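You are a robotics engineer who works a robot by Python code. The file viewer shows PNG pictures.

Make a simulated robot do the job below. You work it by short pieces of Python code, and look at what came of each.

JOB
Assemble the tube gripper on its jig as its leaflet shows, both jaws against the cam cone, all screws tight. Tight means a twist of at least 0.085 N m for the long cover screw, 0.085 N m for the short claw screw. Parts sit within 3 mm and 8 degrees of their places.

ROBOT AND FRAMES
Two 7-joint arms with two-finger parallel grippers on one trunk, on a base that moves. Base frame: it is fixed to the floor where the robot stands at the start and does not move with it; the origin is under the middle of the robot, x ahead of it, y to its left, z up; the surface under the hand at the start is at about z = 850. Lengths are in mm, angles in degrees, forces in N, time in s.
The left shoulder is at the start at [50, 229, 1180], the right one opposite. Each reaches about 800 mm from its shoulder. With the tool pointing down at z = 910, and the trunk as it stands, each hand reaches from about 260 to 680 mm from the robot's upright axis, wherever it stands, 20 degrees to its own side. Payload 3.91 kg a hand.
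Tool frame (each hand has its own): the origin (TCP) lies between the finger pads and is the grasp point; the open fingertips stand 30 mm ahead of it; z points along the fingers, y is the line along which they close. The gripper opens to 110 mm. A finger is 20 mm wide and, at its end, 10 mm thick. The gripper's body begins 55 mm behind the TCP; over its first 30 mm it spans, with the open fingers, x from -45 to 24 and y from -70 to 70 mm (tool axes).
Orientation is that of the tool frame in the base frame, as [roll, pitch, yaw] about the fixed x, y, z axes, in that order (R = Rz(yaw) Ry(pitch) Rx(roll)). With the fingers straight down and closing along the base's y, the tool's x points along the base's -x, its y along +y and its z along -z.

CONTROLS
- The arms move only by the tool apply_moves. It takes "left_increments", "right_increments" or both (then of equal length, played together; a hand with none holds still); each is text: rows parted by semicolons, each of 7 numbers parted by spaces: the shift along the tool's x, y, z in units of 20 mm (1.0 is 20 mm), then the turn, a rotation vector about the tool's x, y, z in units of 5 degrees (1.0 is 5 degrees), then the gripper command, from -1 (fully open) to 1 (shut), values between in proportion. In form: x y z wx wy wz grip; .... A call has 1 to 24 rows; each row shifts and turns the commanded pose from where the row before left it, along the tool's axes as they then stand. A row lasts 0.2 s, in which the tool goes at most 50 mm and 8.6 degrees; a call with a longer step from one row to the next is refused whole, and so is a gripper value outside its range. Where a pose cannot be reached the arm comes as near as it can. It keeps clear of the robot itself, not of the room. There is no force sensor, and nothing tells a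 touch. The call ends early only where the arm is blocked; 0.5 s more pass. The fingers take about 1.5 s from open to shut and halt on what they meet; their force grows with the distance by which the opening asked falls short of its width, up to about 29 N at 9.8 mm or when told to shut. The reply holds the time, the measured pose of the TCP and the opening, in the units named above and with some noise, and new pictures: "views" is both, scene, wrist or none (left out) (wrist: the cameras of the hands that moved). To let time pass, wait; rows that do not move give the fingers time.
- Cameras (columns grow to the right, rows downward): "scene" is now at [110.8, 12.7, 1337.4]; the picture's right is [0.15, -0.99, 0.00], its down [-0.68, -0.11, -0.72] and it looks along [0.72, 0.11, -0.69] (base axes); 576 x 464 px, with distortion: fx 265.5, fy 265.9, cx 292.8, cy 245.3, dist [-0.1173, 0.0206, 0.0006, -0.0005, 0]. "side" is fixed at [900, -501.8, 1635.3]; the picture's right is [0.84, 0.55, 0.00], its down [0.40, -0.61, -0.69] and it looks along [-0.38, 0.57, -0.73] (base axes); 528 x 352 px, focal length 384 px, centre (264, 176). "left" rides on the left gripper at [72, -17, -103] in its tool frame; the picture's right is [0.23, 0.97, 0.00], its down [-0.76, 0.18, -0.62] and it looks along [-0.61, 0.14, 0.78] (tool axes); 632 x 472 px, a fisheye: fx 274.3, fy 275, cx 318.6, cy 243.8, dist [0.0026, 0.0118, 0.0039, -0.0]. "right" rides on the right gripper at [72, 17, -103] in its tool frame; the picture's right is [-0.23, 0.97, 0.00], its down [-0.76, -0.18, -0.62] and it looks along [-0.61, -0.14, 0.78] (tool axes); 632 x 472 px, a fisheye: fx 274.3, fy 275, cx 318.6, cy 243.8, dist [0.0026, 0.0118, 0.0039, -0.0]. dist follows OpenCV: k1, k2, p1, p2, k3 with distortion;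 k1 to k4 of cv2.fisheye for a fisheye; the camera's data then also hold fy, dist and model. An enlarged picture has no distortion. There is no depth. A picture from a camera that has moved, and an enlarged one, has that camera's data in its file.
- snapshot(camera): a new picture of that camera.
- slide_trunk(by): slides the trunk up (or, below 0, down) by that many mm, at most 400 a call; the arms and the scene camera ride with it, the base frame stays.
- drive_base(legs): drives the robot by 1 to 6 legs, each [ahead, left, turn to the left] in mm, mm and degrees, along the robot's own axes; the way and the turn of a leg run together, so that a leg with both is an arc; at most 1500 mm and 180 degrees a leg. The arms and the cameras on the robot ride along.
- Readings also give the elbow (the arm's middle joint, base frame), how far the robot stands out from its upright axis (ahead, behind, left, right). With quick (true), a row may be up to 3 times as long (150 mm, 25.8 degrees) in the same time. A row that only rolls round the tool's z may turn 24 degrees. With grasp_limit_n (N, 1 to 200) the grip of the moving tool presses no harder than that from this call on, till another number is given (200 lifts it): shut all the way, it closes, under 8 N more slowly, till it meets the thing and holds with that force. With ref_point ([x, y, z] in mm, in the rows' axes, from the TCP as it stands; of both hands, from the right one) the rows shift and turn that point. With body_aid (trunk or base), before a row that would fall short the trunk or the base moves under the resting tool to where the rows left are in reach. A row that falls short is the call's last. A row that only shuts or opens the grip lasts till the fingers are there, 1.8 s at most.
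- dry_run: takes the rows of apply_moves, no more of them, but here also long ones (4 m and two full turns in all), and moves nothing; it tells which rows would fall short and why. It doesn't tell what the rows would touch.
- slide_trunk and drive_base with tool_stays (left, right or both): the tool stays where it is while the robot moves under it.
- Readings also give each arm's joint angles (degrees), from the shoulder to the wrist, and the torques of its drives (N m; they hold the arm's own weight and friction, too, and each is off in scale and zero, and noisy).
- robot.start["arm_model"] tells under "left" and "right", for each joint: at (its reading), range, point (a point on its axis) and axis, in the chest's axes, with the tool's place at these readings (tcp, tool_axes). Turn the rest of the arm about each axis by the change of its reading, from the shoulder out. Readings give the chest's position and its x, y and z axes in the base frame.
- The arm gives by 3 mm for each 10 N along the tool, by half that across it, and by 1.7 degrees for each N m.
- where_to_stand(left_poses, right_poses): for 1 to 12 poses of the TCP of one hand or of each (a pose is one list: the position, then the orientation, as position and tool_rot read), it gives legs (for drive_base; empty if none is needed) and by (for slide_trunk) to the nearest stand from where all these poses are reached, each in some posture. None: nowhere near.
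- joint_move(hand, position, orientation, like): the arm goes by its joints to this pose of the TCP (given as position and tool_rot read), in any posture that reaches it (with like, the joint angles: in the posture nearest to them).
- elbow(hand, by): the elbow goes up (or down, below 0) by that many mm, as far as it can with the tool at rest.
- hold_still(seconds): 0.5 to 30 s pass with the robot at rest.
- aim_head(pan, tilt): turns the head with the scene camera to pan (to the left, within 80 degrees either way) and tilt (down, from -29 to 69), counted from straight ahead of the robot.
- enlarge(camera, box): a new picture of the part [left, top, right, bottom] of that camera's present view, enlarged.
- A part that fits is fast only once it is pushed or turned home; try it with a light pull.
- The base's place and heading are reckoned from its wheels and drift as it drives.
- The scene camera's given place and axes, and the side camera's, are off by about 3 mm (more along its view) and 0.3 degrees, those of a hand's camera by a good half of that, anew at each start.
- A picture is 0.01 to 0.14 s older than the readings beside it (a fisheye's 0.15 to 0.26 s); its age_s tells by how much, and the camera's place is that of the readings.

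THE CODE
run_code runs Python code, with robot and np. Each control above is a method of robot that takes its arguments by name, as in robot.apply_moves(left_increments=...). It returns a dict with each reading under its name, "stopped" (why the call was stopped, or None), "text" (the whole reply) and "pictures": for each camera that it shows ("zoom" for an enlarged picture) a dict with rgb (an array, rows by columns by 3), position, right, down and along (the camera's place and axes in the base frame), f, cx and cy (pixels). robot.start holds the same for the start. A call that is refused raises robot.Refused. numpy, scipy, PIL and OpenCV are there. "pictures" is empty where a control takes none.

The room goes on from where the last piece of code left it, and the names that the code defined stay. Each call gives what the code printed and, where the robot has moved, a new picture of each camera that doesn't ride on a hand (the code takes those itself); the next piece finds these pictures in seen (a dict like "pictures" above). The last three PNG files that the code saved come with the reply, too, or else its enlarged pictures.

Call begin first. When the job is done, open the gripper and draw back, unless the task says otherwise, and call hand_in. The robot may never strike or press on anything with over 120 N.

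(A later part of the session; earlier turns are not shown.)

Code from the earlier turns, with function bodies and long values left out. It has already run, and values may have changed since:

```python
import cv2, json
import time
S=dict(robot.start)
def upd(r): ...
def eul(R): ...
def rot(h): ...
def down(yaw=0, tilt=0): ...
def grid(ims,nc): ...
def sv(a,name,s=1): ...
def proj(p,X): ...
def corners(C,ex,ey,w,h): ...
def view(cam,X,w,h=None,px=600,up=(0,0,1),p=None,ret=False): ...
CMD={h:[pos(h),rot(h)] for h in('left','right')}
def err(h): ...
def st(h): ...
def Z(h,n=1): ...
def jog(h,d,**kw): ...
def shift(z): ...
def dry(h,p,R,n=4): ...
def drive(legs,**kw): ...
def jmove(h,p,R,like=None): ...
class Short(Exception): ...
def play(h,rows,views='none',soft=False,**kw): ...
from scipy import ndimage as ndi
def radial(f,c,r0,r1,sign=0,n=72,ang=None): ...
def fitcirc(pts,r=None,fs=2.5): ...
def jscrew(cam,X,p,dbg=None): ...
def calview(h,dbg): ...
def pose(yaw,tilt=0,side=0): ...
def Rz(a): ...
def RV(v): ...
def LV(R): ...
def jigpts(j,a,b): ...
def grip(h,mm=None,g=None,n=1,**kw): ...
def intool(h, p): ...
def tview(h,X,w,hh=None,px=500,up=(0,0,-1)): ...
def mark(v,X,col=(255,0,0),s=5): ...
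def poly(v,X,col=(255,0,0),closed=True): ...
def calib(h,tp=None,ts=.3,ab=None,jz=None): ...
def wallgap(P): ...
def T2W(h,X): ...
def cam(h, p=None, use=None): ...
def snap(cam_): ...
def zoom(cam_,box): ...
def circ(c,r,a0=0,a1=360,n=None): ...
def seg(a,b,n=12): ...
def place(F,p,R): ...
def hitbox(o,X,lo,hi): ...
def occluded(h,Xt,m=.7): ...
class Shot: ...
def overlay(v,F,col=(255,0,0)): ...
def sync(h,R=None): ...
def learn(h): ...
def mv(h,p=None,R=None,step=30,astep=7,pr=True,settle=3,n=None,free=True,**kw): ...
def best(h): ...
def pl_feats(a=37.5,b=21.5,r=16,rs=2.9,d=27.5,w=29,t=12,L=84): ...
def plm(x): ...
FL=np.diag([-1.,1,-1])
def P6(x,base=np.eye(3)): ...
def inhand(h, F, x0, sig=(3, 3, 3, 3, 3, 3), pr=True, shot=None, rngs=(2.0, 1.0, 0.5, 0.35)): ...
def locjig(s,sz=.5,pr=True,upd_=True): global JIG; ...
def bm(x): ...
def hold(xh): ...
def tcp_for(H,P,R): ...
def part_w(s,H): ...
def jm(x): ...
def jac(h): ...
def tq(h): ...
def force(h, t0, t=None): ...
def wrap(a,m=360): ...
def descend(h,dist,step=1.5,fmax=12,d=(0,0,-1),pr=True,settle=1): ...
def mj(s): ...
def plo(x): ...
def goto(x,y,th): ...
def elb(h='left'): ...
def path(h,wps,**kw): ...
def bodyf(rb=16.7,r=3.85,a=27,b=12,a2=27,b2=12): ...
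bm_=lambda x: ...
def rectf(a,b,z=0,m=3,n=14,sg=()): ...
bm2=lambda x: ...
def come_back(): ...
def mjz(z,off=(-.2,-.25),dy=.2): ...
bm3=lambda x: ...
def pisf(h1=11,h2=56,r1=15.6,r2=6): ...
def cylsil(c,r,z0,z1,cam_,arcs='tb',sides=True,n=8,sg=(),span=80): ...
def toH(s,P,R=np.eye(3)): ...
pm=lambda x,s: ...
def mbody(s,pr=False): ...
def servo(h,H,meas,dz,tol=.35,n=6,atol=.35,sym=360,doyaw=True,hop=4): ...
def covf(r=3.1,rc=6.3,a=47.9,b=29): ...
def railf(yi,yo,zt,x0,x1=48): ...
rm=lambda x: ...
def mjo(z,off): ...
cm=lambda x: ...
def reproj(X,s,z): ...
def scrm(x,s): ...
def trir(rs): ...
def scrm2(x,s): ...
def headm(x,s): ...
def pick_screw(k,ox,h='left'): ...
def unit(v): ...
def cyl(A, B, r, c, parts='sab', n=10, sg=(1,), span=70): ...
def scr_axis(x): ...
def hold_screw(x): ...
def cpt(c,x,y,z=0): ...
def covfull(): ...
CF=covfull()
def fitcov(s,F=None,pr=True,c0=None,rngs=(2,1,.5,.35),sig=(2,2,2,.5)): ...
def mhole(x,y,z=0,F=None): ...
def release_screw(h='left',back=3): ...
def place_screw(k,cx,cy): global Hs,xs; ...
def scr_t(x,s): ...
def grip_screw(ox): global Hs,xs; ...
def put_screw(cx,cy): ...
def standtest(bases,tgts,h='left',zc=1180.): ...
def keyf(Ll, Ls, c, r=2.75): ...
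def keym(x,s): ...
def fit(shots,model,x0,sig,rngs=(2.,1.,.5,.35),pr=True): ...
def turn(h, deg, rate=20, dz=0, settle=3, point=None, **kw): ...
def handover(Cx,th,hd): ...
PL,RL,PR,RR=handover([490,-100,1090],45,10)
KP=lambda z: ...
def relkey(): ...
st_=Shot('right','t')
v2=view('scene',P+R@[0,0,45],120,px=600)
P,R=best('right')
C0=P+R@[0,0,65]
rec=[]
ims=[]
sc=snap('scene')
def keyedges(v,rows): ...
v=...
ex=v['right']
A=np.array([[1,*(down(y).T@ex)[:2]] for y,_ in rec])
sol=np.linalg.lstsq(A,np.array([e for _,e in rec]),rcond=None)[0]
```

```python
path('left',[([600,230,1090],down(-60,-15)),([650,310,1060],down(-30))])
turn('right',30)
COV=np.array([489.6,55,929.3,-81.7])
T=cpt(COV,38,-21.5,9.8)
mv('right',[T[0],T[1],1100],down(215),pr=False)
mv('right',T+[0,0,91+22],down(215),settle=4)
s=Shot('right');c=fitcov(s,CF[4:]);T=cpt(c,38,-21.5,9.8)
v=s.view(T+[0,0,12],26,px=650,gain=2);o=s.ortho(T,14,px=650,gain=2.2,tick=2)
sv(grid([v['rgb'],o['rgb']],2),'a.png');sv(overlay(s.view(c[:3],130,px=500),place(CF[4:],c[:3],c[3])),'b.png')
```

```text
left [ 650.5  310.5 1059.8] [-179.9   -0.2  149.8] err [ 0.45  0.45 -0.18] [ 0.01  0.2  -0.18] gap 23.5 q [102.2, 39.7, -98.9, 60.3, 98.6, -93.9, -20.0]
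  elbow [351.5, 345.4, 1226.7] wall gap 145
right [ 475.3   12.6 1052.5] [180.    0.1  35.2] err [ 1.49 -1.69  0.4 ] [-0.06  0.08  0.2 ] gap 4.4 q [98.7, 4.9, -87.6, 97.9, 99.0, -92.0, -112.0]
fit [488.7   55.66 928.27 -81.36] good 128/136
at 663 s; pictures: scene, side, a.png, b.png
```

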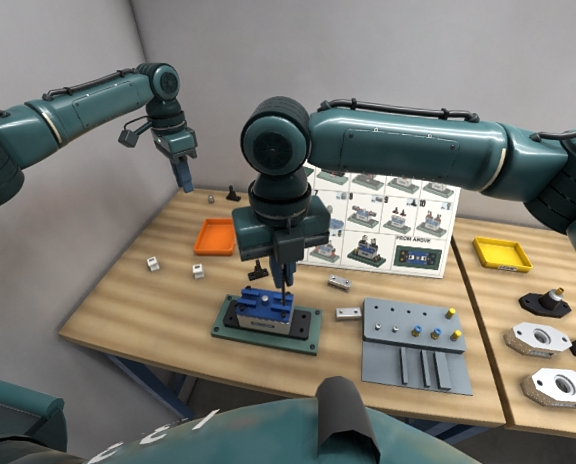

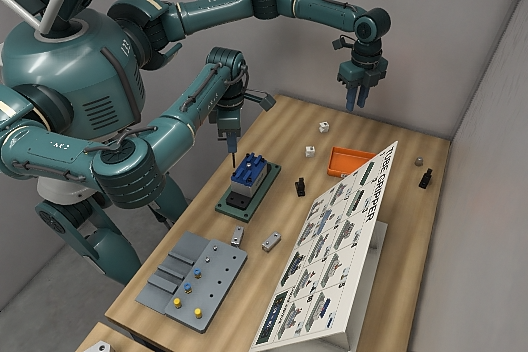

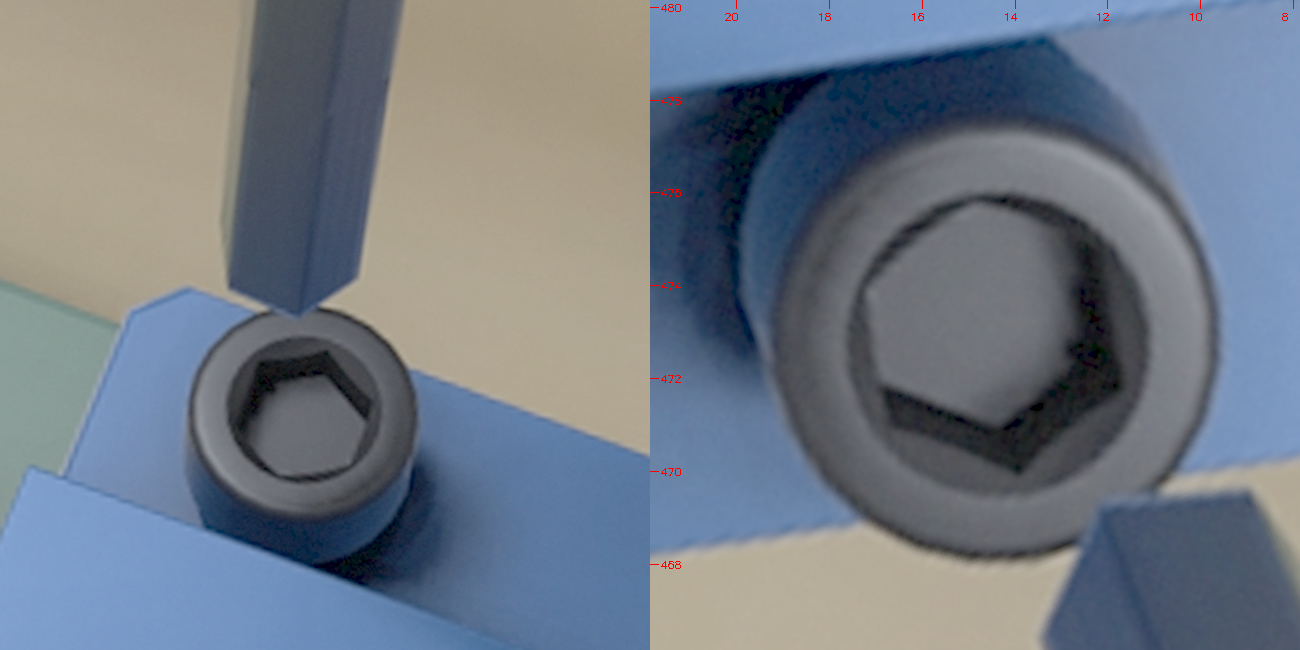

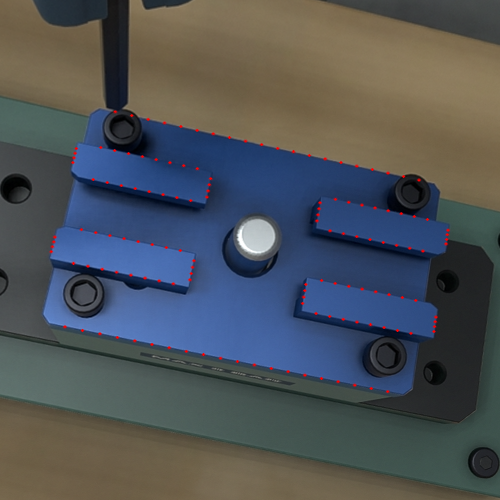

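```python
def hexf(c,ap,ang,n=5,ks=range(6),t=.7):
    F=[]
    for k in ks:
        a=np.radians(ang+30+60*k);e=np.array([np.cos(a),np.sin(a),0]);d=np.array([-e[1],e[0],0]);hl_=ap*np.tan(np.pi/6)*t
        F.append(seg(np.array(c)+ap*e-hl_*d,np.array(c)+ap*e+hl_*d,n))
    return F
def samp(z,X):
    u=proj(z,X).reshape(-1,2);return ndi.map_coordinates(z['fl'].mean(2) if 'g' not in z else z['g'],[u[:,1],u[:,0]],order=1,mode='nearest')
def socket(s,T,rh=5.,rc=3.2,ap=2.58,dep=3.6,pr=True,sig=1.):
    cp=s.p['position'];z=s.get(corners(T,[1,0,0],[0,1,0],12,12),minw=40,pad=4);z['g']=z['fl'].mean(2)
    m=lambda x:[circ([x[0],x[1],T[2]],rc,n=36)+(1,)]+[f[:2] for f in cylsil(x[:2],rh,T[2]-5,T[2]-.7,cp,arcs='t',sides=False)]
    x=fit(s,m,T[:2],[sig,sig],rngs=(1.,.5,.3),pr=False);C=np.r_[x,T[2]];good=fit.good
    d=unit(np.r_[C[:2]-cp[:2],0]);sc_=[]
    for a in np.arange(0,60,1.):
        t=0
        for P,Tn in hexf(C-[0,0,.55],ap,a):
            nn=np.cross(Tn,[0,0,1]);w=nn[0]@d
            g=(samp(z,P+.17*nn)-samp(z,P-.17*nn)).mean()
            if w>0:
                t+=g*min(1,2*w)
                Q=P-[0,0,dep-.55];t-=max(0,w-.2)*min((samp(z,Q+o*nn+.2*nn)-samp(z,Q+o*nn-.2*nn)).mean() for o in(-.3,-.15,0,.15,.3))
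            else: t+=abs(g)*.5*min(1,-2*w)
        sc_.append(t)
    sc_=ndi.gaussian_filter1d(np.array(sc_),2.5,mode='wrap');a=float(sc_.argmax())
    F=m(x)+hexf(C-[0,0,.55],ap,a,n=6,t=1.1)
    socket.v=overlay(s.ortho(C,13,px=260,gain=2.2,tick=100),F)['rgb']
    if pr: print('socket',C,'ang',a,'good',good,'score %.0f/%.0f'%(sc_.max(),sc_.min()))
    return C,a
ims=[]
for cx,cy in [(38,-21.5),(-38,21.5),(-38,-21.5),(38,21.5)]:
    C,a=socket(s,cpt(c,cx,cy,9.8));print((C-c[:3])@Rz(c[3]));ims.append(socket.v)
st_=Shot('right','t')
def keytip(x,s):
    c=s.p['position'];R=x[3];hx=lambda r,k,z:np.array([x[0]+r*np.cos(k*np.pi/3),x[1]+r*np.sin(k*np.pi/3),z])
    return [seg(hx(x[4],0,x[2]),hx(x[4],k,x[2]),5) for k in(1,-1)]+[seg(hx(R,k,x[2]-25),hx(R,k,x[2]-9),8) for k in(2,-1)]
kt=fit(st_,keytip,[.2,-.2,90.3,2.85,2.5],[.01,.5,2,.2,.2],rngs=(.8,.5,.3))
v=overlay(st_.view([0,0,82],16,px=260,up=(0,0,-1),gain=2),keytip(kt,st_));sv(grid(ims+[v['rgb']],5),'a.png')
```

```text
socket [472.77  14.38 938.07] ang 7.0 good 49 score 159/102
[ 38.42 -21.95   9.8 ]
socket [504.01  96.23 938.07] ang 8.0 good 47 score 195/127
[-37.8   21.24   9.8 ]
socket [461.35  89.78 938.07] ang 7.0 good 47 score 175/96
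[-37.84 -21.91   9.8 ]
socket [515.44  20.84 938.07] ang 8.0 good 47 score 224/95
[38.45 21.21  9.8 ]
fit [ 0.2  -0.34 91.87  2.6   2.47] good 26/26 0:5/0.03 1:5/0.03 2:8/0.02 3:8/0.01
at 663 s; pictures: a.png
```

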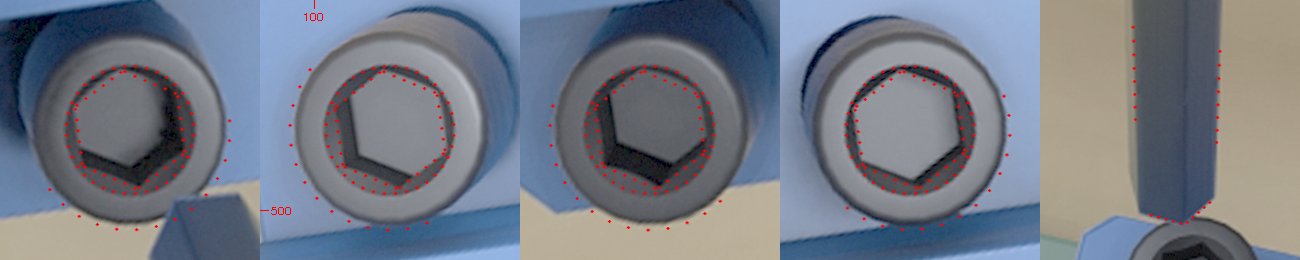

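```python
HK=(np.array([.2,-.3,91.3]),FL);COV=c.copy();CFK=CF[4:]
def yaw_now(h='right'):
    # unwrapped, from joint 7
    y=eul(CMD[h][1])[2]+180;ref=103-S[h+'_joint angles'][6] if h=='right' else S[h+'_joint angles'][6]-55
    return ref+wrap(y-ref)
def roll_to(yaw,h='right',**kw):
    d=yaw_now(h)-yaw
    if abs(d)>.3: turn(h,d,**kw)
def keypos(s,c,cx,cy): return (part_w(s,HK)[0]-cpt(c,cx,cy))
roll_to(248);st('right')
m=mhole(38,-21.5,11,CFK)
mv('right',CMD['right'][0]-[0,0,14],down(248),step=7,pr=False)
servo('right',HK,m,2,tol=.45,doyaw=False)
d,F=descend('right',10,step=1,fmax=6)
s=Shot('right');c=fitcov(s,CFK,pr=False);print('tip over cover',keypos(s,c,38,-21.5))
T=cpt(c,38,-21.5,10)
sv(grid([s.view(T,30,px=400,gain=2)['rgb'],view('scene',T,40,px=400)['rgb']],2),'a.png')
```

```text
right [ 473.8   12.7 1052.5] [-180.    -0.1   68. ] err [-0.16 -1.43  0.36] [ 0.1  -0.05 -0.  ] gap 4.4 q [97.8, 4.7, -86.3, 97.9, 98.3, -93.2, -144.3]
  servo [-0.2   0.43 -5.32] 0.0
  servo [ 0.14 -0.76 -0.46] 0.0
  servo [-0.05 -0.72  0.41] 0.0
  servo [0.55 0.68 0.6 ] 0.0
  servo [-1.34  0.16  0.16] 0.0
  servo [-0.14  0.31 -0.46] 0.0
1.0:1,-0,1 2.0:-0,-1,-1 3.0:0,0,1 4.0:0,-1,1 5.0:0,-1,1 6.0:0,-1,0 7.0:0,-0,1 8.0:0,0,3 9.0:0,-1,5 10.0:0,-1,7 CONTACT
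  cmd [ 473.26   14.07 1023.28] err [-0.26 -0.57  3.52]
tip over cover [-0.48 -0.14  6.49]
at 678 s; pictures: scene, side, a.png
```

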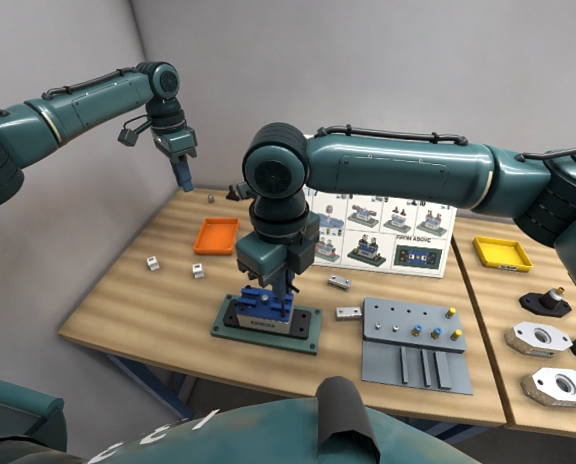

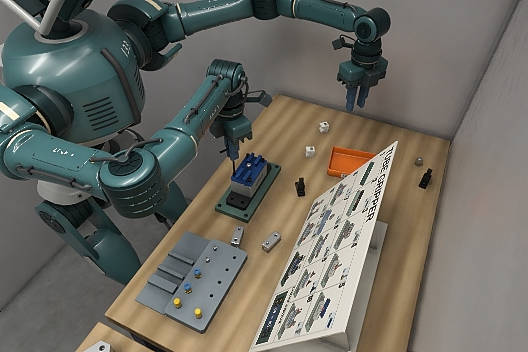

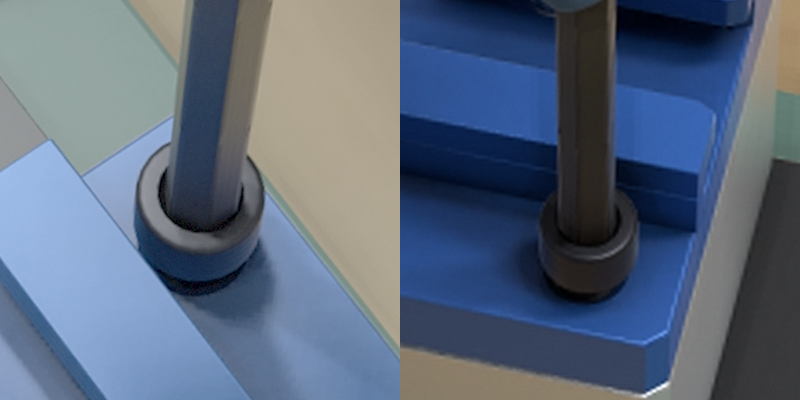

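```python
def t7(h='right',n=4):
    v=[tq(h)[6]]
    for i in range(n-1): play(h,Z(h,1));v.append(tq(h)[6])
    return float(np.mean(v)),v
def yawlag(h='right'): return err(h)[1][2]
jog('right',[0,0,1],pr=False,free=False)
print(t7(n=8),yawlag())
t0=tq('right')
for k in range(8):
    turn('right',30 if k else 30,rate=10,settle=2);a,v=t7()
    print(round(yaw_now()),'t7 %.3f'%a,np.array(v),'lag %.2f'%yawlag(),'F',force('right',t0)[:3].round(0))
    if abs(a)>.15: break
s=Shot('right');c=fitcov(s,CFK,pr=False);print('tip over cover',keypos(s,c,38,-21.5))
T=cpt(c,38,-21.5,10)
sv(grid([s.view(T,30,px=400,gain=2)['rgb'],view('scene',T,40,px=400)['rgb']],2),'a.png')
```

```text
(0.026250000000000002, [np.float64(0.02), np.float64(0.03), np.float64(0.02), np.float64(0.02), np.float64(0.04), np.float64(0.01), np.float64(0.03), np.float64(0.04)]) -0.09010045764688038
218 t7 0.028 [0.06 0.02 0.02 0.01] lag 0.01 F [-1. -0.  0.]
188 t7 0.025 [0.04 0.04 0.02 0.  ] lag 0.01 F [-1. -0.  0.]
158 t7 0.020 [0.01 0.02 0.02 0.03] lag -0.19 F [-1.  0.  1.]
128 t7 0.038 [0.07 0.02 0.03 0.03] lag -0.09 F [-1.  0.  1.]
98 t7 0.018 [0.04 0.01 0.   0.02] lag -0.19 F [-1. -0.  1.]
68 t7 0.037 [0.04 0.04 0.04 0.03] lag -0.09 F [-1. -1. -1.]
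38 t7 0.030 [0.05 0.05 0.02 0.  ] lag -0.29 F [-1.  0.  1.]
8 t7 0.035 [0.07 0.04 0.01 0.02] lag -0.19 F [-2.  0. -1.]
tip over cover [-0.34 -0.53  5.41]
at 697 s; pictures: scene, side, a.png
```

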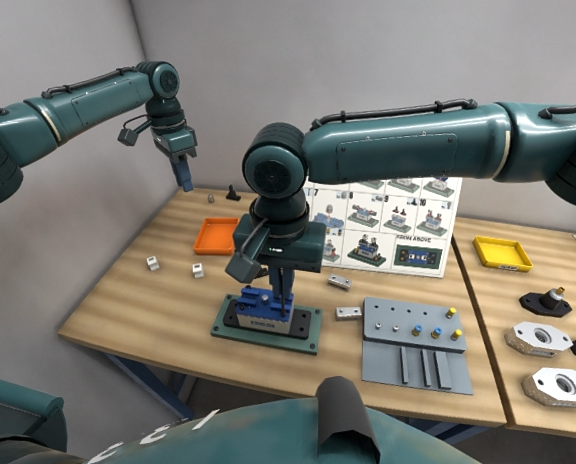

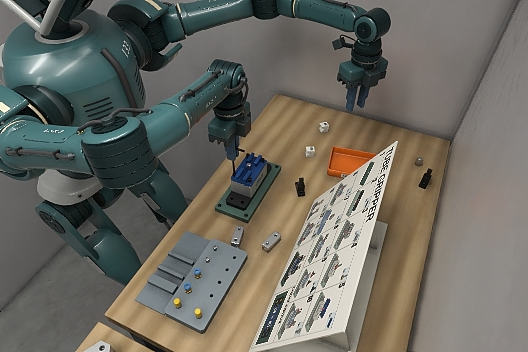

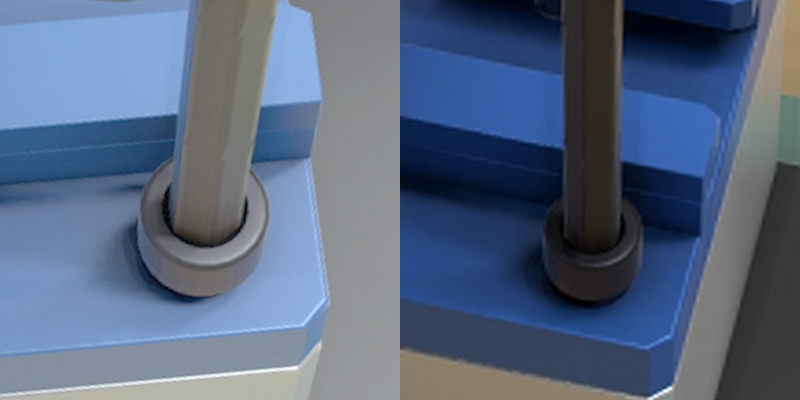

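```python
T7_0=0.027
def lift_key(d=24):
    descend('right',8,step=4,d=(0,0,1),fmax=12,pr=False);jog('right',[0,0,d-8],pr=False,step=10,settle=4)
def top_z(s,c,cx,cy,z0,**kw):
    # the head's height from the parallax of its socket, taken as centred on its hole
    C,a=socket(s,cpt(c,cx,cy,z0),pr=False,sig=2,**kw);cp=s.p['position'];T=cpt(c,cx,cy);d=T[:2]-cp[:2]
    k=(d@d)/((C[:2]-cp[:2])@d);z=cp[2]+(C[2]-cp[2])*k;return z-c[2],a
lift_key(26)
s=Shot('right');c=fitcov(s,CFK,pr=False);ims=[]
for cx,cy in [(38,-21.5),(-38,-21.5)]: print(top_z(s,c,cx,cy,10.5));ims.append(socket.v)
print(yaw_now(),t7(n=8)[0]);sv(grid(ims,2),'a.png')
```

```text
(np.float64(8.442142986408953), 12.0)
(np.float64(8.920349764969728), 10.0)
7.9810355012835 0.0175
at 701 s; pictures: scene, side, a.png
```

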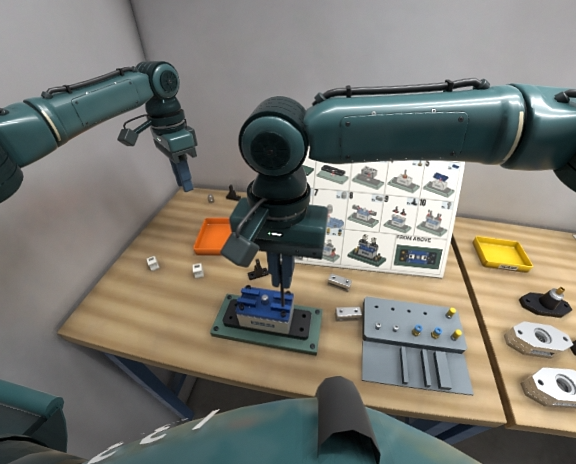

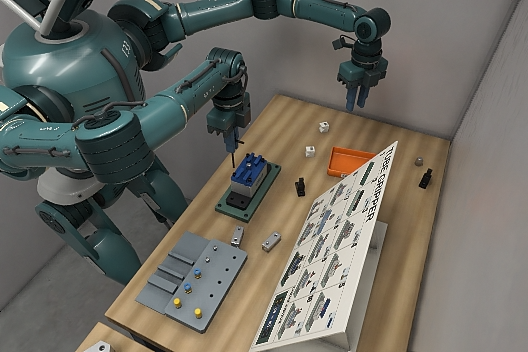

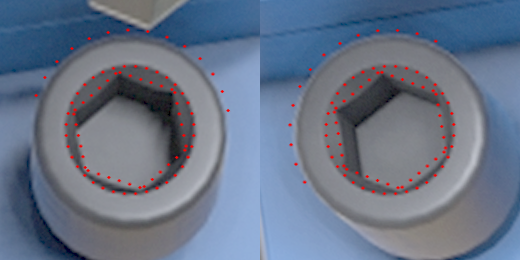

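```python
T7_0=0.023
class Job: pass
def engage(J,yaw,hover=2.):
    # J.meas(shot) -> point on the screw's axis at the reference level; J.top: head top above it
    roll_to(yaw)
    e=servo_q('right',HK,lambda s:(J.meas(s)+[0,0,J.top],0),hover,tol=.5)
    d,F=descend('right',hover+9,step=1,fmax=5.5,pr=False)
    s=Shot('right');k=part_w(s,HK)[0]-J.meas(s);J.tip=k[2]
    print(' engage yaw %.0f err'%yaw,e.round(1),'went',d,'Fz %.0f'%F[2],'tip',k.round(1))
    jog('right',[0,0,.7],pr=False,free=False,settle=1)
    return k[2]<J.top-2.5
def servo_q(h,H,meas,dz,tol=.45,n=7,hop=4):
    for i in range(n):
        s=Shot(h);T,yaw=meas(s);P,R=part_w(s,H);e=np.array(T)+[0,0,dz]-P
        if (np.linalg.norm(e[:2])<tol+.04*i and abs(e[2])<1.2) or i==n-1: return e
        if abs(e[2])<.5: e[2]=0
        k=1. if np.linalg.norm(e)>1.5 else .7;p1=CMD[h][0]+k*e
        if hop and np.linalg.norm(e)<3: mv(h,p1+[0,0,hop],pr=False,free=False,settle=0)
        mv(h,p1,step=8,pr=False,free=False)
def stroke(J,total=240,step=10,goal=.16):
    done=0;log=[];slow=False
    while done<total-.1:
        st_=min(2. if slow else step,total-done);turn('right',st_,rate=10,settle=1,dz=st_/360*J.pitch);done+=st_;J.turned+=st_
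        a=tq('right')[6]-T7_0
        if a>.04 or slow:
            a=t7(n=5)[0]-T7_0;log.append('%.0f:%.3f'%(done,a));slow=a>.035
            if a>goal:
                a=t7(n=10)[0]-T7_0;log.append('hold %.3f gap %.1f'%(a,S['right_finger_gap']))
                if a>goal-.01: print('  ',' '.join(log));J.torque=a;return True
    print('   turned',J.turned,' '.join(log));return False
def unload():
    # take the twist off the key before lifting it
    for i in range(8):
        if t7(n=4)[0]-T7_0<.025: break
        turn('right',-1.5,settle=1)
def run_down(J,nmax=8,goal=.16):
    for i in range(nmax):
        yaw=222+(J.ang-222)%60
        if yaw>256: yaw-=60
        if not engage(J,yaw): raise Exception('key not in')
        tight=stroke(J,goal=goal)
        s=Shot('right');k=part_w(s,HK)[0]-J.meas(s);J.top+=min(0,max(-1.3,k[2]-J.tip));print('   tip',k.round(1),'top %.1f'%J.top)
        J.ang=(yaw_now()+2.5)%60;J.v=s.view(J.meas(s)+[0,0,J.top-2],30,px=300,gain=2)['rgb']
        if tight: unload()
        lift_key(10)
        if tight: return True
    return False
def covjob(cx,cy,top=10.2,ang=9):
    J=Job();J.top=top;J.ang=ang;J.turned=0;J.pitch=1.
    J.meas=lambda s:cpt(fitcov(s,CFK,pr=False),cx+.3,cy-.35);return J
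J=covjob(38,-21.5,9.4,11);J.turned=240
jog('right',[0,0,-14],pr=False)
t0=time.time();print(run_down(J,nmax=2),time.time()-t0);sv(J.v,'a.png')
```

```text
engage yaw 251 err [-0.1  0.1  0.5] went 8.0 Fz 7 tip [-0.2  0.3  5.8]
   turned 480 10:0.017 40:0.015 70:0.011 140:0.021 170:0.009 180:0.013 210:0.011 220:0.021 230:0.007 240:0.023
   tip [-0.1 -0.1  4.8] top 8.5
 engage yaw 254 err [-0.3  0.4  0.2] went 9.0 Fz 7 tip [ 0.3 -0.   5.1]
   turned 720 10:0.015 50:0.009 70:0.007 90:0.007 110:0.009 120:0.005 130:0.017 140:0.007 160:0.017 180:0.013 190:0.005 220:0.011
   tip [-0.2 -0.7  4. ] top 7.3
False 316.99550580978394
at 785 s; pictures: scene, side, a.png
```

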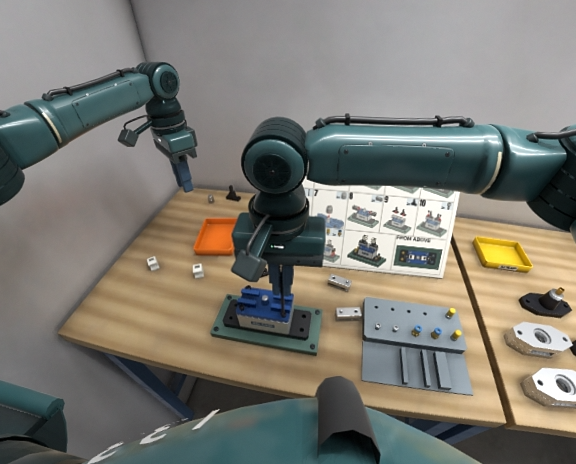

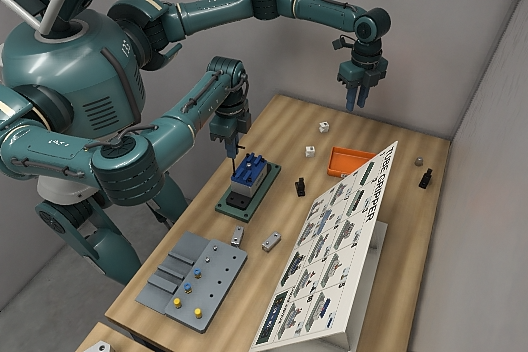

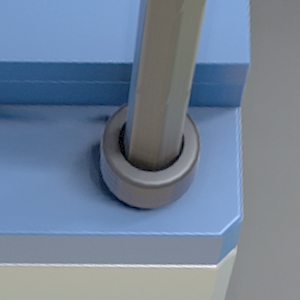

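```python
def stroke(J,total=240,step=10,goal=.16):
    done=0;log=[];slow=False
    if J.tip>J.seat+1.5: step=20
    while done<total-.1:
        st_=min(2. if slow else step,total-done);turn('right',st_,rate=10,settle=1,dz=st_/360*J.pitch);done+=st_;J.turned+=st_
        a=tq('right')[6]-T7_0
        if a>.045 or slow:
            a=t7(n=5)[0]-T7_0;slow=a>.038
            if a>.03: log.append('%.0f:%.3f'%(done,a))
            if a>goal:
                a=t7(n=10)[0]-T7_0;log.append('hold %.3f gap %.1f'%(a,S['right_finger_gap']))
                if a>goal-.01: print('   turned',J.turned,' '.join(log));J.torque=a;J.done=done;return True
    print('   turned',J.turned,' '.join(log));J.done=done;return False
def run_down(J,nmax=8,goal=.16):
    for i in range(nmax):
        yaw=200+(J.ang-200)%60
        if not engage(J,yaw): raise Exception('key not in')
        tight=stroke(J,goal=goal);J.top=J.tip+J.dep-J.done/360*J.pitch
        J.ang=(yaw_now()+2.5)%60
        if tight or i==nmax-1:
            s=Shot('right');T=J.meas(s);print('   tip',(part_w(s,HK)[0]-T).round(1));J.v=s.view(T+[0,0,J.top-2],30,px=300,gain=2)['rgb']
        if tight: unload()
        lift_key(10)
        if tight: return True
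    return False
def covjob(cx,cy,top=10.3,ang=9):
    J=Job();J.top=top;J.ang=ang;J.turned=0;J.pitch=1.;J.dep=4.;J.seat=2.5
    J.meas=lambda s:cpt(fitcov(s,CFK,pr=False,rngs=(2,.8,.35)),cx+.3,cy-.35);return J
J.top=8.4;J.dep=4.;J.seat=2.5
t0=time.time(); print(run_down(J,nmax=4),time.time()-t0); sv(J.v,'a.png')
```

```text
engage yaw 256 err [ 0.2 -0.  -1.1] went 9.0 Fz 8 tip [-0.1  0.2  4.5]
   turned 960 
 engage yaw 259 err [0.3 0.1 0.1] went 9.0 Fz 7 tip [0.1 0.2 3.7]
   turned 1200 
 engage yaw 201 err [ 0.3 -0.2 -0.9] went 10.0 Fz 7 tip [0.3 0.1 2.8]
   turned 1440 
 engage yaw 204 err [-0.2 -0.5 -0.2] went 9.0 Fz 8 tip [0.3 0.4 2.4]
   turned 1532.0 10:0.057 12:0.063 14:0.053 16:0.053 18:0.067 20:0.063 22:0.089 24:0.085 26:0.069 28:0.101 30:0.081 32:0.043 34:0.111 36:0.095 38:0.107 40:0.131 42:0.111 44:0.071 46:0.125 48:0.127 50:0.139 52:0.121 54:0.147 56:0.143 58:0.157 60:0.111 62:0.183 hold 0.077 gap 4.4 64:0.165 hold 0.055 gap 4.4 66:0.139 68:0.159 70:0.187 hold 0.094 gap 4.4 72:0.169 hold 0.091 gap 4.4 74:0.171 hold 0.092 gap 4.4 76:0.181 hold 0.110 gap 4.5 78:0.207 hold 0.121 gap 4.5 80:0.183 hold 0.125 gap 4.5 82:0.199 hold 0.122 gap 4.5 84:0.207 hold 0.138 gap 4.5 86:0.207 hold 0.121 gap 4.5 88:0.189 hold 0.128 gap 4.5 90:0.245 hold 0.145 gap 4.5 92:0.227 hold 0.153 gap 4.5
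   tip [0.1 0.7 2.1]
True 694.6334035396576
at 1017 s; pictures: scene, side, a.png
```

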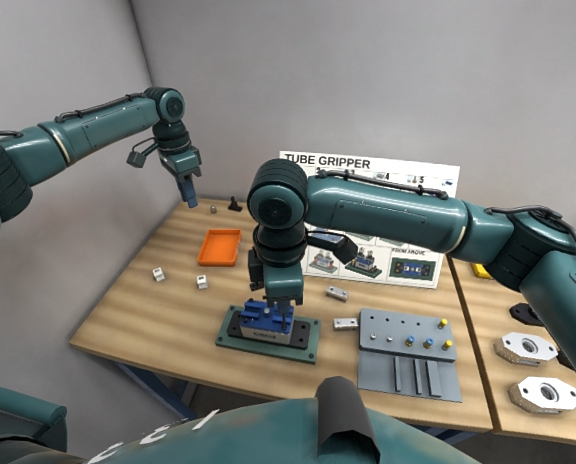

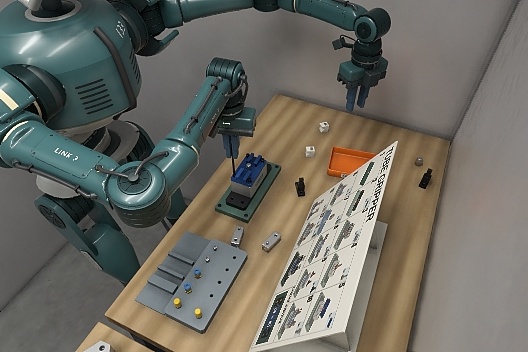

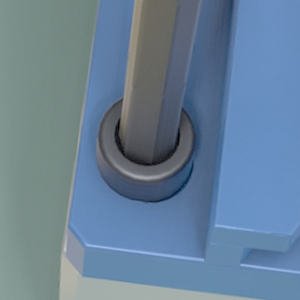

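```python
def stroke(J,total=240,step=10,goal=.15):
    done=0;log=[];slow=J.slow if hasattr(J,'slow') else False
    if J.tip>J.seat+1.2: step=30
    while done<total-.1:
        st_=min(4. if slow else step,total-done);turn('right',st_,rate=15,settle=1,dz=st_/360*J.pitch);done+=st_;J.turned+=st_
        a=tq('right')[6]-T7_0
        if a>.05 or slow:
            a=t7(n=4)[0]-T7_0;slow=a>.06
            if a>.035: log.append('%.0f:%.2f'%(done,a))
            if a>goal+.02:
                upd(robot.hold_still(seconds=1));a=t7(n=10)[0]-T7_0;log.append('hold %.3f'%a)
                if a>goal-.01 or S['right_finger_gap']>5.5: print('   turned',J.turned,' '.join(log),'gap',S['right_finger_gap']);J.torque=a;J.done=done;return True
    print('   turned',J.turned,' '.join(log));J.done=done;J.slow=slow;return False
def over_screw(J,cx,cy,yaw=215):
    jog('right',[0,0,20],pr=False,settle=0);roll_to(yaw)
    T=cpt(COV,cx,cy,J.top);mv('right',[T[0],T[1],CMD['right'][0][2]],pr=False,settle=0);mv('right',T+[0,0,91.3+22],settle=4,pr=False)
    s=Shot('right');T=J.meas(s)+[0,0,J.top];C,a=socket(s,T,rh=4.75);J.ang=a;print(' socket off',(C-T).round(2));J.v0=socket.v
    jog('right',[0,0,-14],pr=False,step=7)
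JOBS={'FR':J}
J=covjob(-38,21.5);JOBS['RL']=J;over_screw(J,-38,21.5)
t0=time.time();print(run_down(J,nmax=8,goal=.15),time.time()-t0);sv(grid([J.v0,J.v],2),'a.png');print(S['chest position'])
```

```text
socket [506.1   95.71 938.48] ang 7.0 good 47 score 191/126
 socket off [0.67 0.62 0.  ]
 engage yaw 247 err [ 0.4 -0.   0.1] went 5.0 Fz 7 tip [ 0.1 -1.  10.9]
Traceback (most recent call last):
  File "code102", line 22, in <module>
    t0=time.time();print(run_down(J,nmax=8,goal=.15),time.time()-t0);sv(grid([J.v0,J.v],2),'a.png');print(S['chest position'])
                         ~~~~~~~~^^^^^^^^^^^^^^^^^^^
  File "code101", line 18, in run_down
    if not engage(J,yaw): raise Exception('key not in')
                          ^^^^^^^^^^^^^^^^^^^^^^^^^^^^^
Exception: key not in
at 1030 s; pictures: scene, side, 2639_zoom.png, 2640_zoom.png, 2641_zoom.png
```

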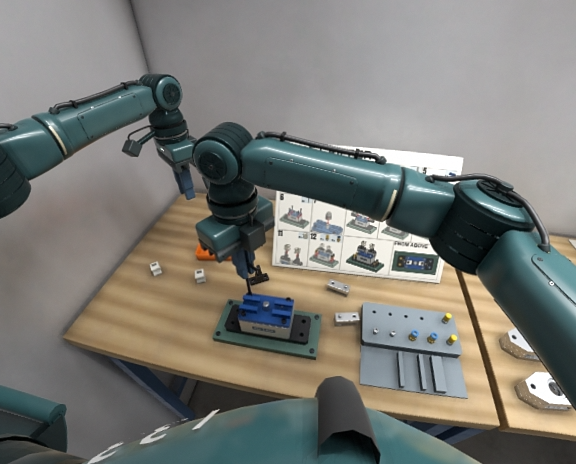

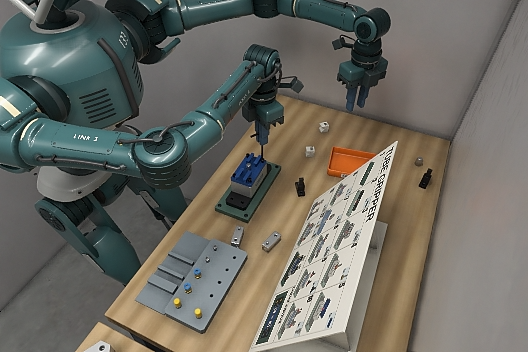

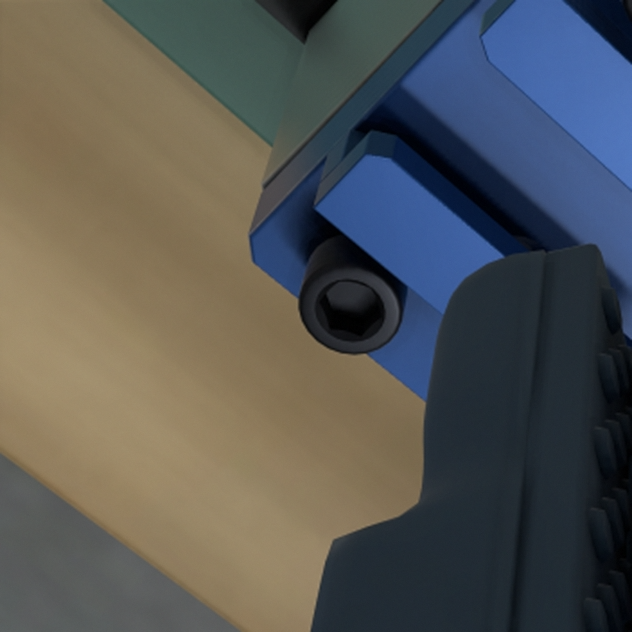

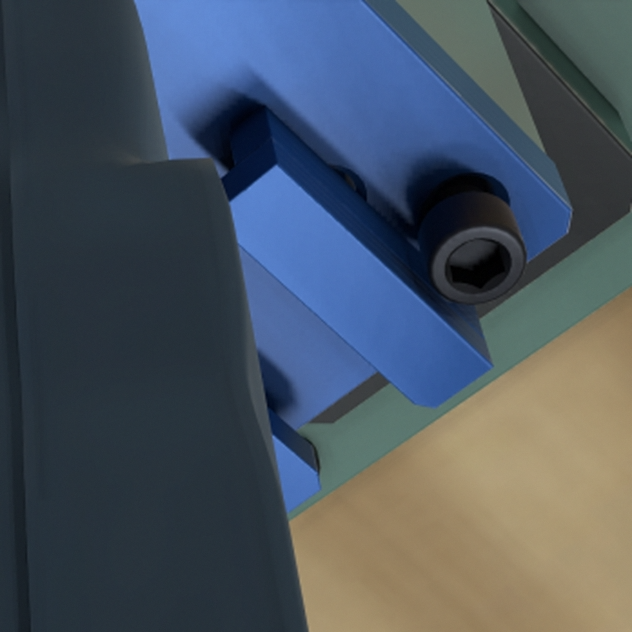

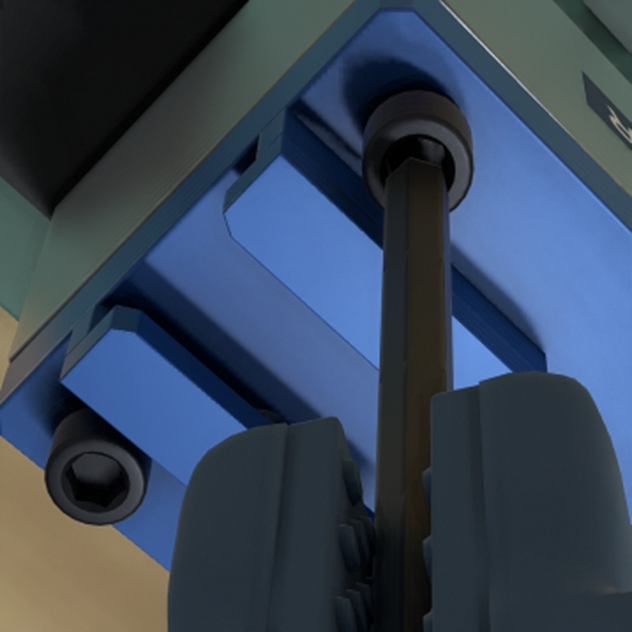

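```python
def engage(J,yaw,hover=1.8):
    roll_to(yaw)
    for tr in range(4):
        e=servo_q('right',HK,lambda s:(J.meas(s)+J.off+[0,0,J.top],0),hover,tol=.45)
        d,F=descend('right',hover+9,step=1,fmax=5,pr=False)
        s=Shot('right');k=part_w(s,HK)[0]-J.meas(s);J.tip=k[2]
        print(' engage yaw %.0f err'%yaw,e.round(1),'went',round(d,1),'Fz %.0f'%F[2],'tip',k.round(1))
        if k[2]<J.top-J.dep+1.5:
            jog('right',[0,0,.7],pr=False,free=False,settle=1);J.off[:2]=.7*J.off[:2]+.3*k[:2];return True
        jog('right',[0,0,6],pr=False,free=False)
    sv(s.view(J.meas(s)+[0,0,J.top],30,px=400,gain=2),'a.png');return False
def over_screw(J,T0,yaw=215,**kw):
    jog('right',[0,0,20],pr=False,settle=0);roll_to(yaw)
    T=np.array(T0)+[0,0,J.top];mv('right',[T[0],T[1],CMD['right'][0][2]],pr=False,settle=0);mv('right',T+[0,0,91.3+22],settle=4,pr=False)
    s=Shot('right');T=J.meas(s)+[0,0,J.top];C,a=socket(s,T,**(kw or dict(rh=4.75)));J.ang=a;J.off=C-T;print(' socket off',(C-T).round(2));J.v0=socket.v
    jog('right',[0,0,-14],pr=False,step=7)
J.off=np.array([.6,.55,0]);jog('right',[0,0,6],pr=False,free=False)
t0=time.time();print(run_down(J,nmax=8,goal=.15),time.time()-t0);sv(grid([J.v0,J.v],2),'a.png');print(S['chest position'])
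```

```text
engage yaw 247 err [ 0.2 -0.5  0.1] went 7.9 Fz 7 tip [ 1.1 -0.9  7.1]
   turned 240 
 engage yaw 250 err [-0.7  1.2 -0.4] went 4.9 Fz 7 tip [1.1 0.1 9.9]
 engage yaw 250 err [0.  0.5 0. ] went 4.9 Fz 6 tip [ 0.9 -0.3  9.9]
 engage yaw 250 err [0.3 0.2 0.5] went 3.9 Fz 6 tip [ 0.7 -1.   9.8]
 engage yaw 250 err [-0.3 -0.4 -0.4] went 5.9 Fz 7 tip [ 1.6 -1.4  9.9]
Traceback (most recent call last):
  File "code103", line 19, in <module>
    t0=time.time();print(run_down(J,nmax=8,goal=.15),time.time()-t0);sv(grid([J.v0,J.v],2),'a.png');print(S['chest position'])
                         ~~~~~~~~^^^^^^^^^^^^^^^^^^^
  File "code101", line 18, in run_down
    if not engage(J,yaw): raise Exception('key not in')
                          ^^^^^^^^^^^^^^^^^^^^^^^^^^^^^
Exception: key not in
at 1096 s; pictures: scene, side, a.png
```

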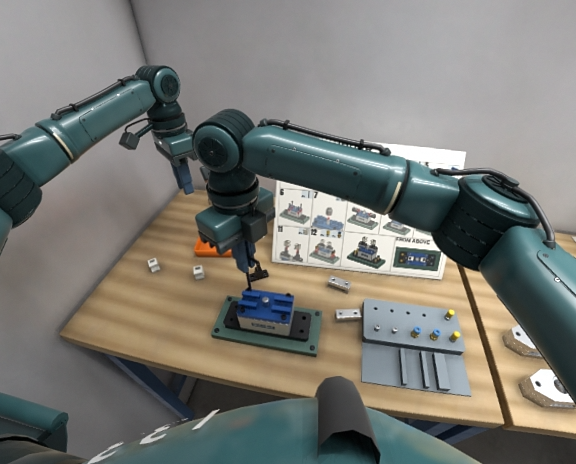

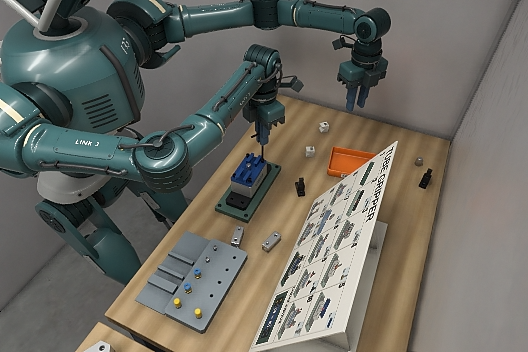

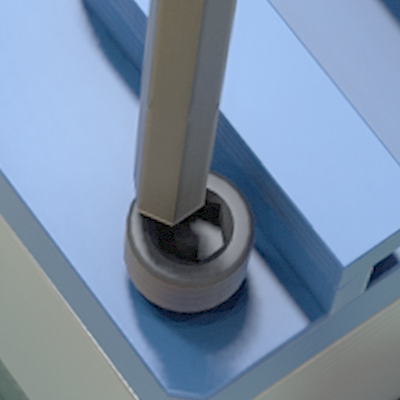

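```python
jog('right',[0,0,24],pr=False,step=8,settle=4)
st_=Shot('right','t');kt2=fit(st_,keytip,kt,[1.5,1.5,0,.1,.1],rngs=(1.5,.8,.5,.3));print(kt)
v=overlay(st_.view([0,0,82],16,px=400,up=(0,0,-1),gain=2),keytip(kt,st_))
s=Shot('right');c=fitcov(s,CFK);T=J.meas(s)+[0,0,J.top];C,a=socket(s,T,rh=4.75);print(C-T,J.top,J.ang,J.off,S['right_finger_gap'])
sv(grid([v['rgb'],cv2.resize(socket.v,(400,400)),overlay(s.view(c[:3],130,px=400),place(CFK,c[:3],c[3]))['rgb']],3),'a.png')
```

```text
fit [-0.11 -0.   91.87  2.81  2.46] good 25/26 0:5/0.03 1:5/0.07 2:8/0.03 3:8/0.05
[ 0.2  -0.34 91.87  2.6   2.47]
fit [490.03  54.35 928.3  -80.87] good 72/104 
socket [505.78  95.77 938.74] ang 16.0 good 47 score 178/128
[0.84 0.83 0.  ] 10.411234710393805 9.500006648711192 [0.76 0.12 0.  ] 4.4
at 1098 s; pictures: scene, side, a.png
```

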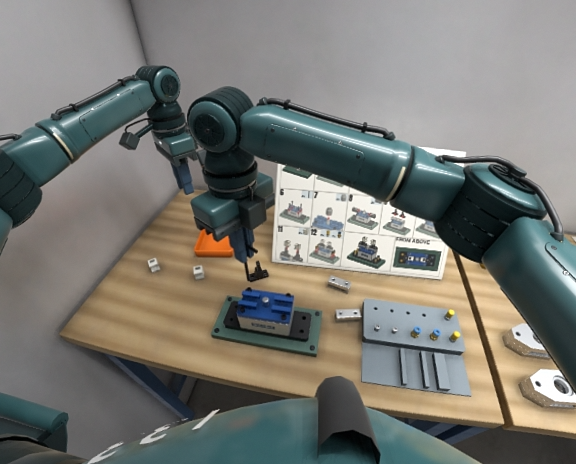

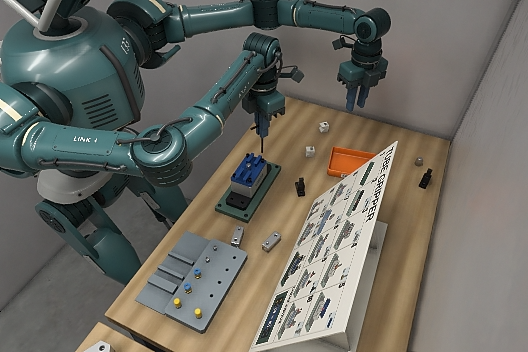

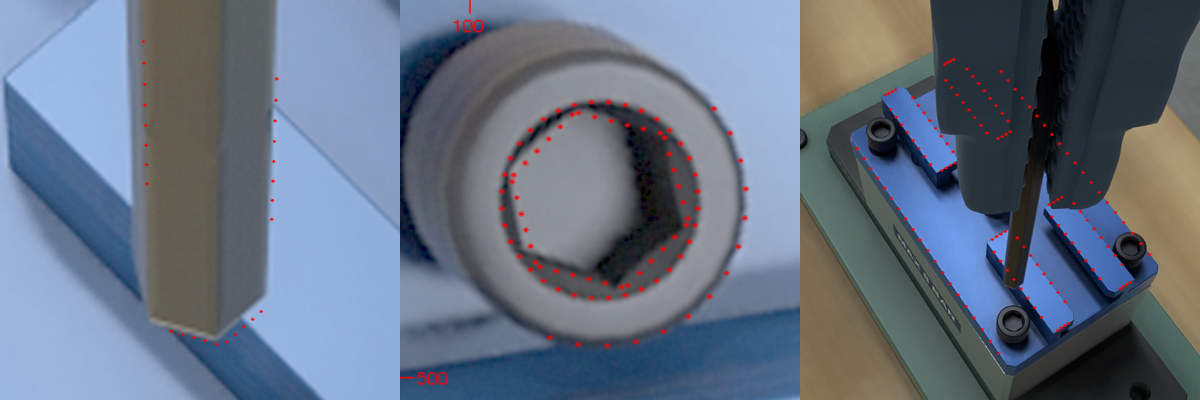

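```python
HK=(np.array([-.05,0,91.5]),FL)
def keymask(s,H=None):
    A=s.P+s.R@[HK[0][0],HK[0][1],25];B=s.P+s.R@(HK[0]+[0,0,.3]);c=s.p['position']
    def f(X):
        K=A+np.linspace(0,1,90)[:,None]*(B-A);D=X-c;L=np.linalg.norm(D,axis=1);D=D/L[:,None];t=D@(K-c).T
        dist=np.sqrt(np.maximum(0,((K-c)**2).sum(1)[None]-t**2));return ((dist<3.15)&(t<L[:,None]+1)).any(1)
    return f
def headfit(s,T,rh=4.75,rc=3.2,hh=6.,pr=False):
    cp=s.p['position'];s.get(corners(T,[1,0,0],[0,1,0],12,12),minw=40,pad=4);s.mask=keymask(s)
    m=lambda x:[circ([x[0],x[1],T[2]],rc,n=40)+(1,)]+cylsil(x[:2],rh,T[2]-hh+.5,T[2]-.7,cp,arcs='t',span=88)
    x=fit(s,m,T[:2],[1,1],rngs=(1.2,.6,.3),pr=pr);s.mask=None;headfit.m=m(x);headfit.good=fit.good
    return np.r_[x,T[2]]
def head(J,s):
    T=J.meas(s);C=headfit(s,T+J.off+[0,0,J.top],**J.geo);J.z0=T[2];J.last=T;return C
def engage(J,hover=1.6):
    roll_to(230)
    s=Shot('right');T=J.meas(s)+[0,0,J.top];C,a=socket(s,T+J.off,pr=False,rh=J.geo['rh'],rc=J.geo['rc']);J.off=C-T;J.v0=socket.v
    yaw=200+(a-200)%60;print(' socket angle',a,'expected %.0f'%J.ang,'off',J.off[:2].round(1))
    e=C+[0,0,hover+4]-part_w(s,HK)[0];roll_to(yaw,settle=0);jog('right',e,pr=False,step=8,settle=0,free=False);jog('right',[0,0,-4],pr=False,free=False)
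    for tr in range(4):
        e=servo_q('right',HK,lambda s:(head(J,s),0),hover,tol=.35)
        t0=tq('right');d,F=descend('right',hover+9,step=1,fmax=5,pr=False)
        for w in(0,1):
            s=Shot('right');C=head(J,s);k=part_w(s,HK)[0]-C;J.tip=k[2]+J.top
            print('  yaw %.0f aim'%yaw,e.round(1),'went %.1f Fz %.0f'%(d,F[2]),'tip-head',k.round(1),'g',headfit.good)
            if k[2]<-J.dep+1.2 or w or np.linalg.norm(k[:2])>1: break
            turn('right',-8,rate=4,settle=0);turn('right',16,rate=4,settle=0);turn('right',-8,rate=4,settle=1)
            if force('right',t0)[2]<4: descend('right',5,step=1,fmax=4,pr=False)
        if k[2]<-J.dep+1.2:
            jog('right',[-k[0]*.5,-k[1]*.5,.7],pr=False,free=False,settle=1);return True
        jog('right',[0,0,6],pr=False,free=False)
    sv(overlay(s.view(C,30,px=400,gain=2),headfit.m),'a.png');return False
def run_down(J,nmax=8,goal=.15):
    for i in range(nmax):
        if not engage(J): raise Exception('key not in')
        tight=stroke(J,goal=goal);J.top=.5*(J.top+J.tip+J.dep)-J.done/360*J.pitch
        J.ang=(yaw_now()+2.5)%60
        if tight or i==nmax-1:
            s=Shot('right');T=J.meas(s);print('   tip',(part_w(s,HK)[0]-T).round(1));J.v=s.view(T+[0,0,J.top-2],30,px=260,gain=2)['rgb']
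        if tight: unload()
        lift_key(25)
        if tight: return True
    return False
def covjob(cx,cy,top=10.4,ang=9):
    J=Job();J.top=top;J.ang=ang;J.turned=0;J.pitch=1.;J.dep=4.;J.seat=2.3;J.off=np.zeros(3);J.geo=dict(rh=4.75,rc=3.2)
    J.meas=lambda s:cpt(fitcov(s,CFK,pr=False,rngs=(2,.8,.35),sig=(2,2,2,.15)),cx,cy);return J
COV[3]=-81.4
J=covjob(-38,21.5,9.8,16);J.turned=240;JOBS['RL']=J
t0=time.time();print(run_down(J,nmax=2),time.time()-t0);sv(grid([J.v0,J.v],2),'a.png')
```

```text
socket angle 10.0 expected 16 off [0.4 0.4]
  yaw 250 aim [-0.1 -0.  -0.9] went 9.6 Fz 8 tip-head [-0.2 -0.4 -3.8] g 30
   turned 480 
 socket angle 12.0 expected 13 off [0.4 0.4]
  yaw 252 aim [ 0.2  0.1 -0.2] went 8.7 Fz 5 tip-head [-0.1 -0.1 -4.4] g 35
   turned 720 
   tip [0.1 0.2 3.9]
False 156.96306824684143
at 1147 s; pictures: scene, side, a.png
```

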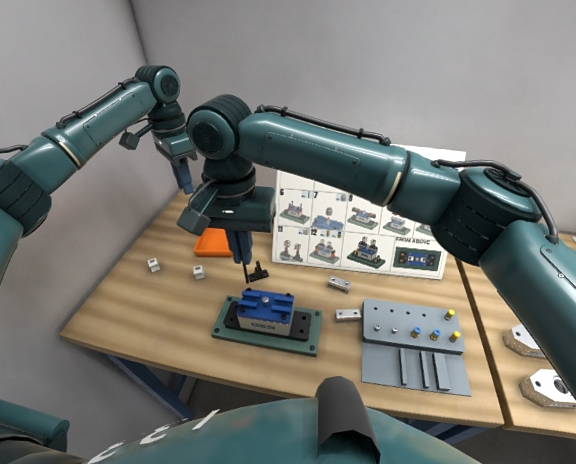

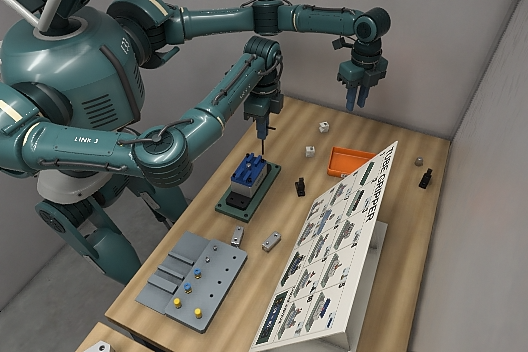

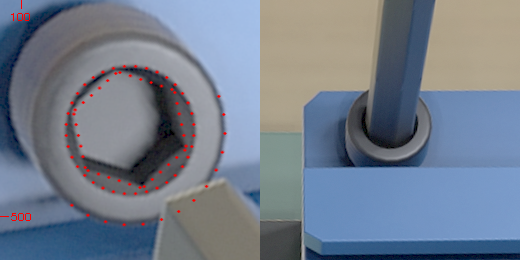

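```python
t0=time.time();print(run_down(J,nmax=6),time.time()-t0);sv(grid([J.v0,J.v],2),'a.png')
```

```text
socket angle 15.0 expected 15 off [0.3 0.3]
  yaw 255 aim [ 0.2  0.  -0. ] went 8.7 Fz 8 tip-head [ 0.1  0.3 -3.9] g 19
   turned 960 
 socket angle 17.0 expected 18 off [0.4 0.4]
  yaw 257 aim [ 0.3 -0.2  0.1] went 7.7 Fz 6 tip-head [ 0.1  0.  -4.3] g 30
   turned 1200 
 socket angle 20.0 expected 20 off [0.3 0.3]
  yaw 200 aim [0.1 0.1 0.3] went 7.7 Fz 5 tip-head [ 0.1 -0.1 -4.5] g 33
   turned 1440 
 socket angle 24.0 expected 23 off [0.3 0.3]
  yaw 204 aim [ 0.5 -0.5 -0.2] went 9.6 Fz 7 tip-head [-0.1  0.3 -4.4] g 28
   turned 1512.0 10:0.05 20:0.06 24:0.09 28:0.11 32:0.12 36:0.10 40:0.12 44:0.15 48:0.14 52:0.16 56:0.16 60:0.18 hold 0.124 64:0.17 hold 0.106 68:0.20 hold 0.138 72:0.24 hold 0.146 gap 4.5
   tip [0.2 1.1 1.8]
True 497.25181698799133
at 1308 s; pictures: scene, side, a.png
```

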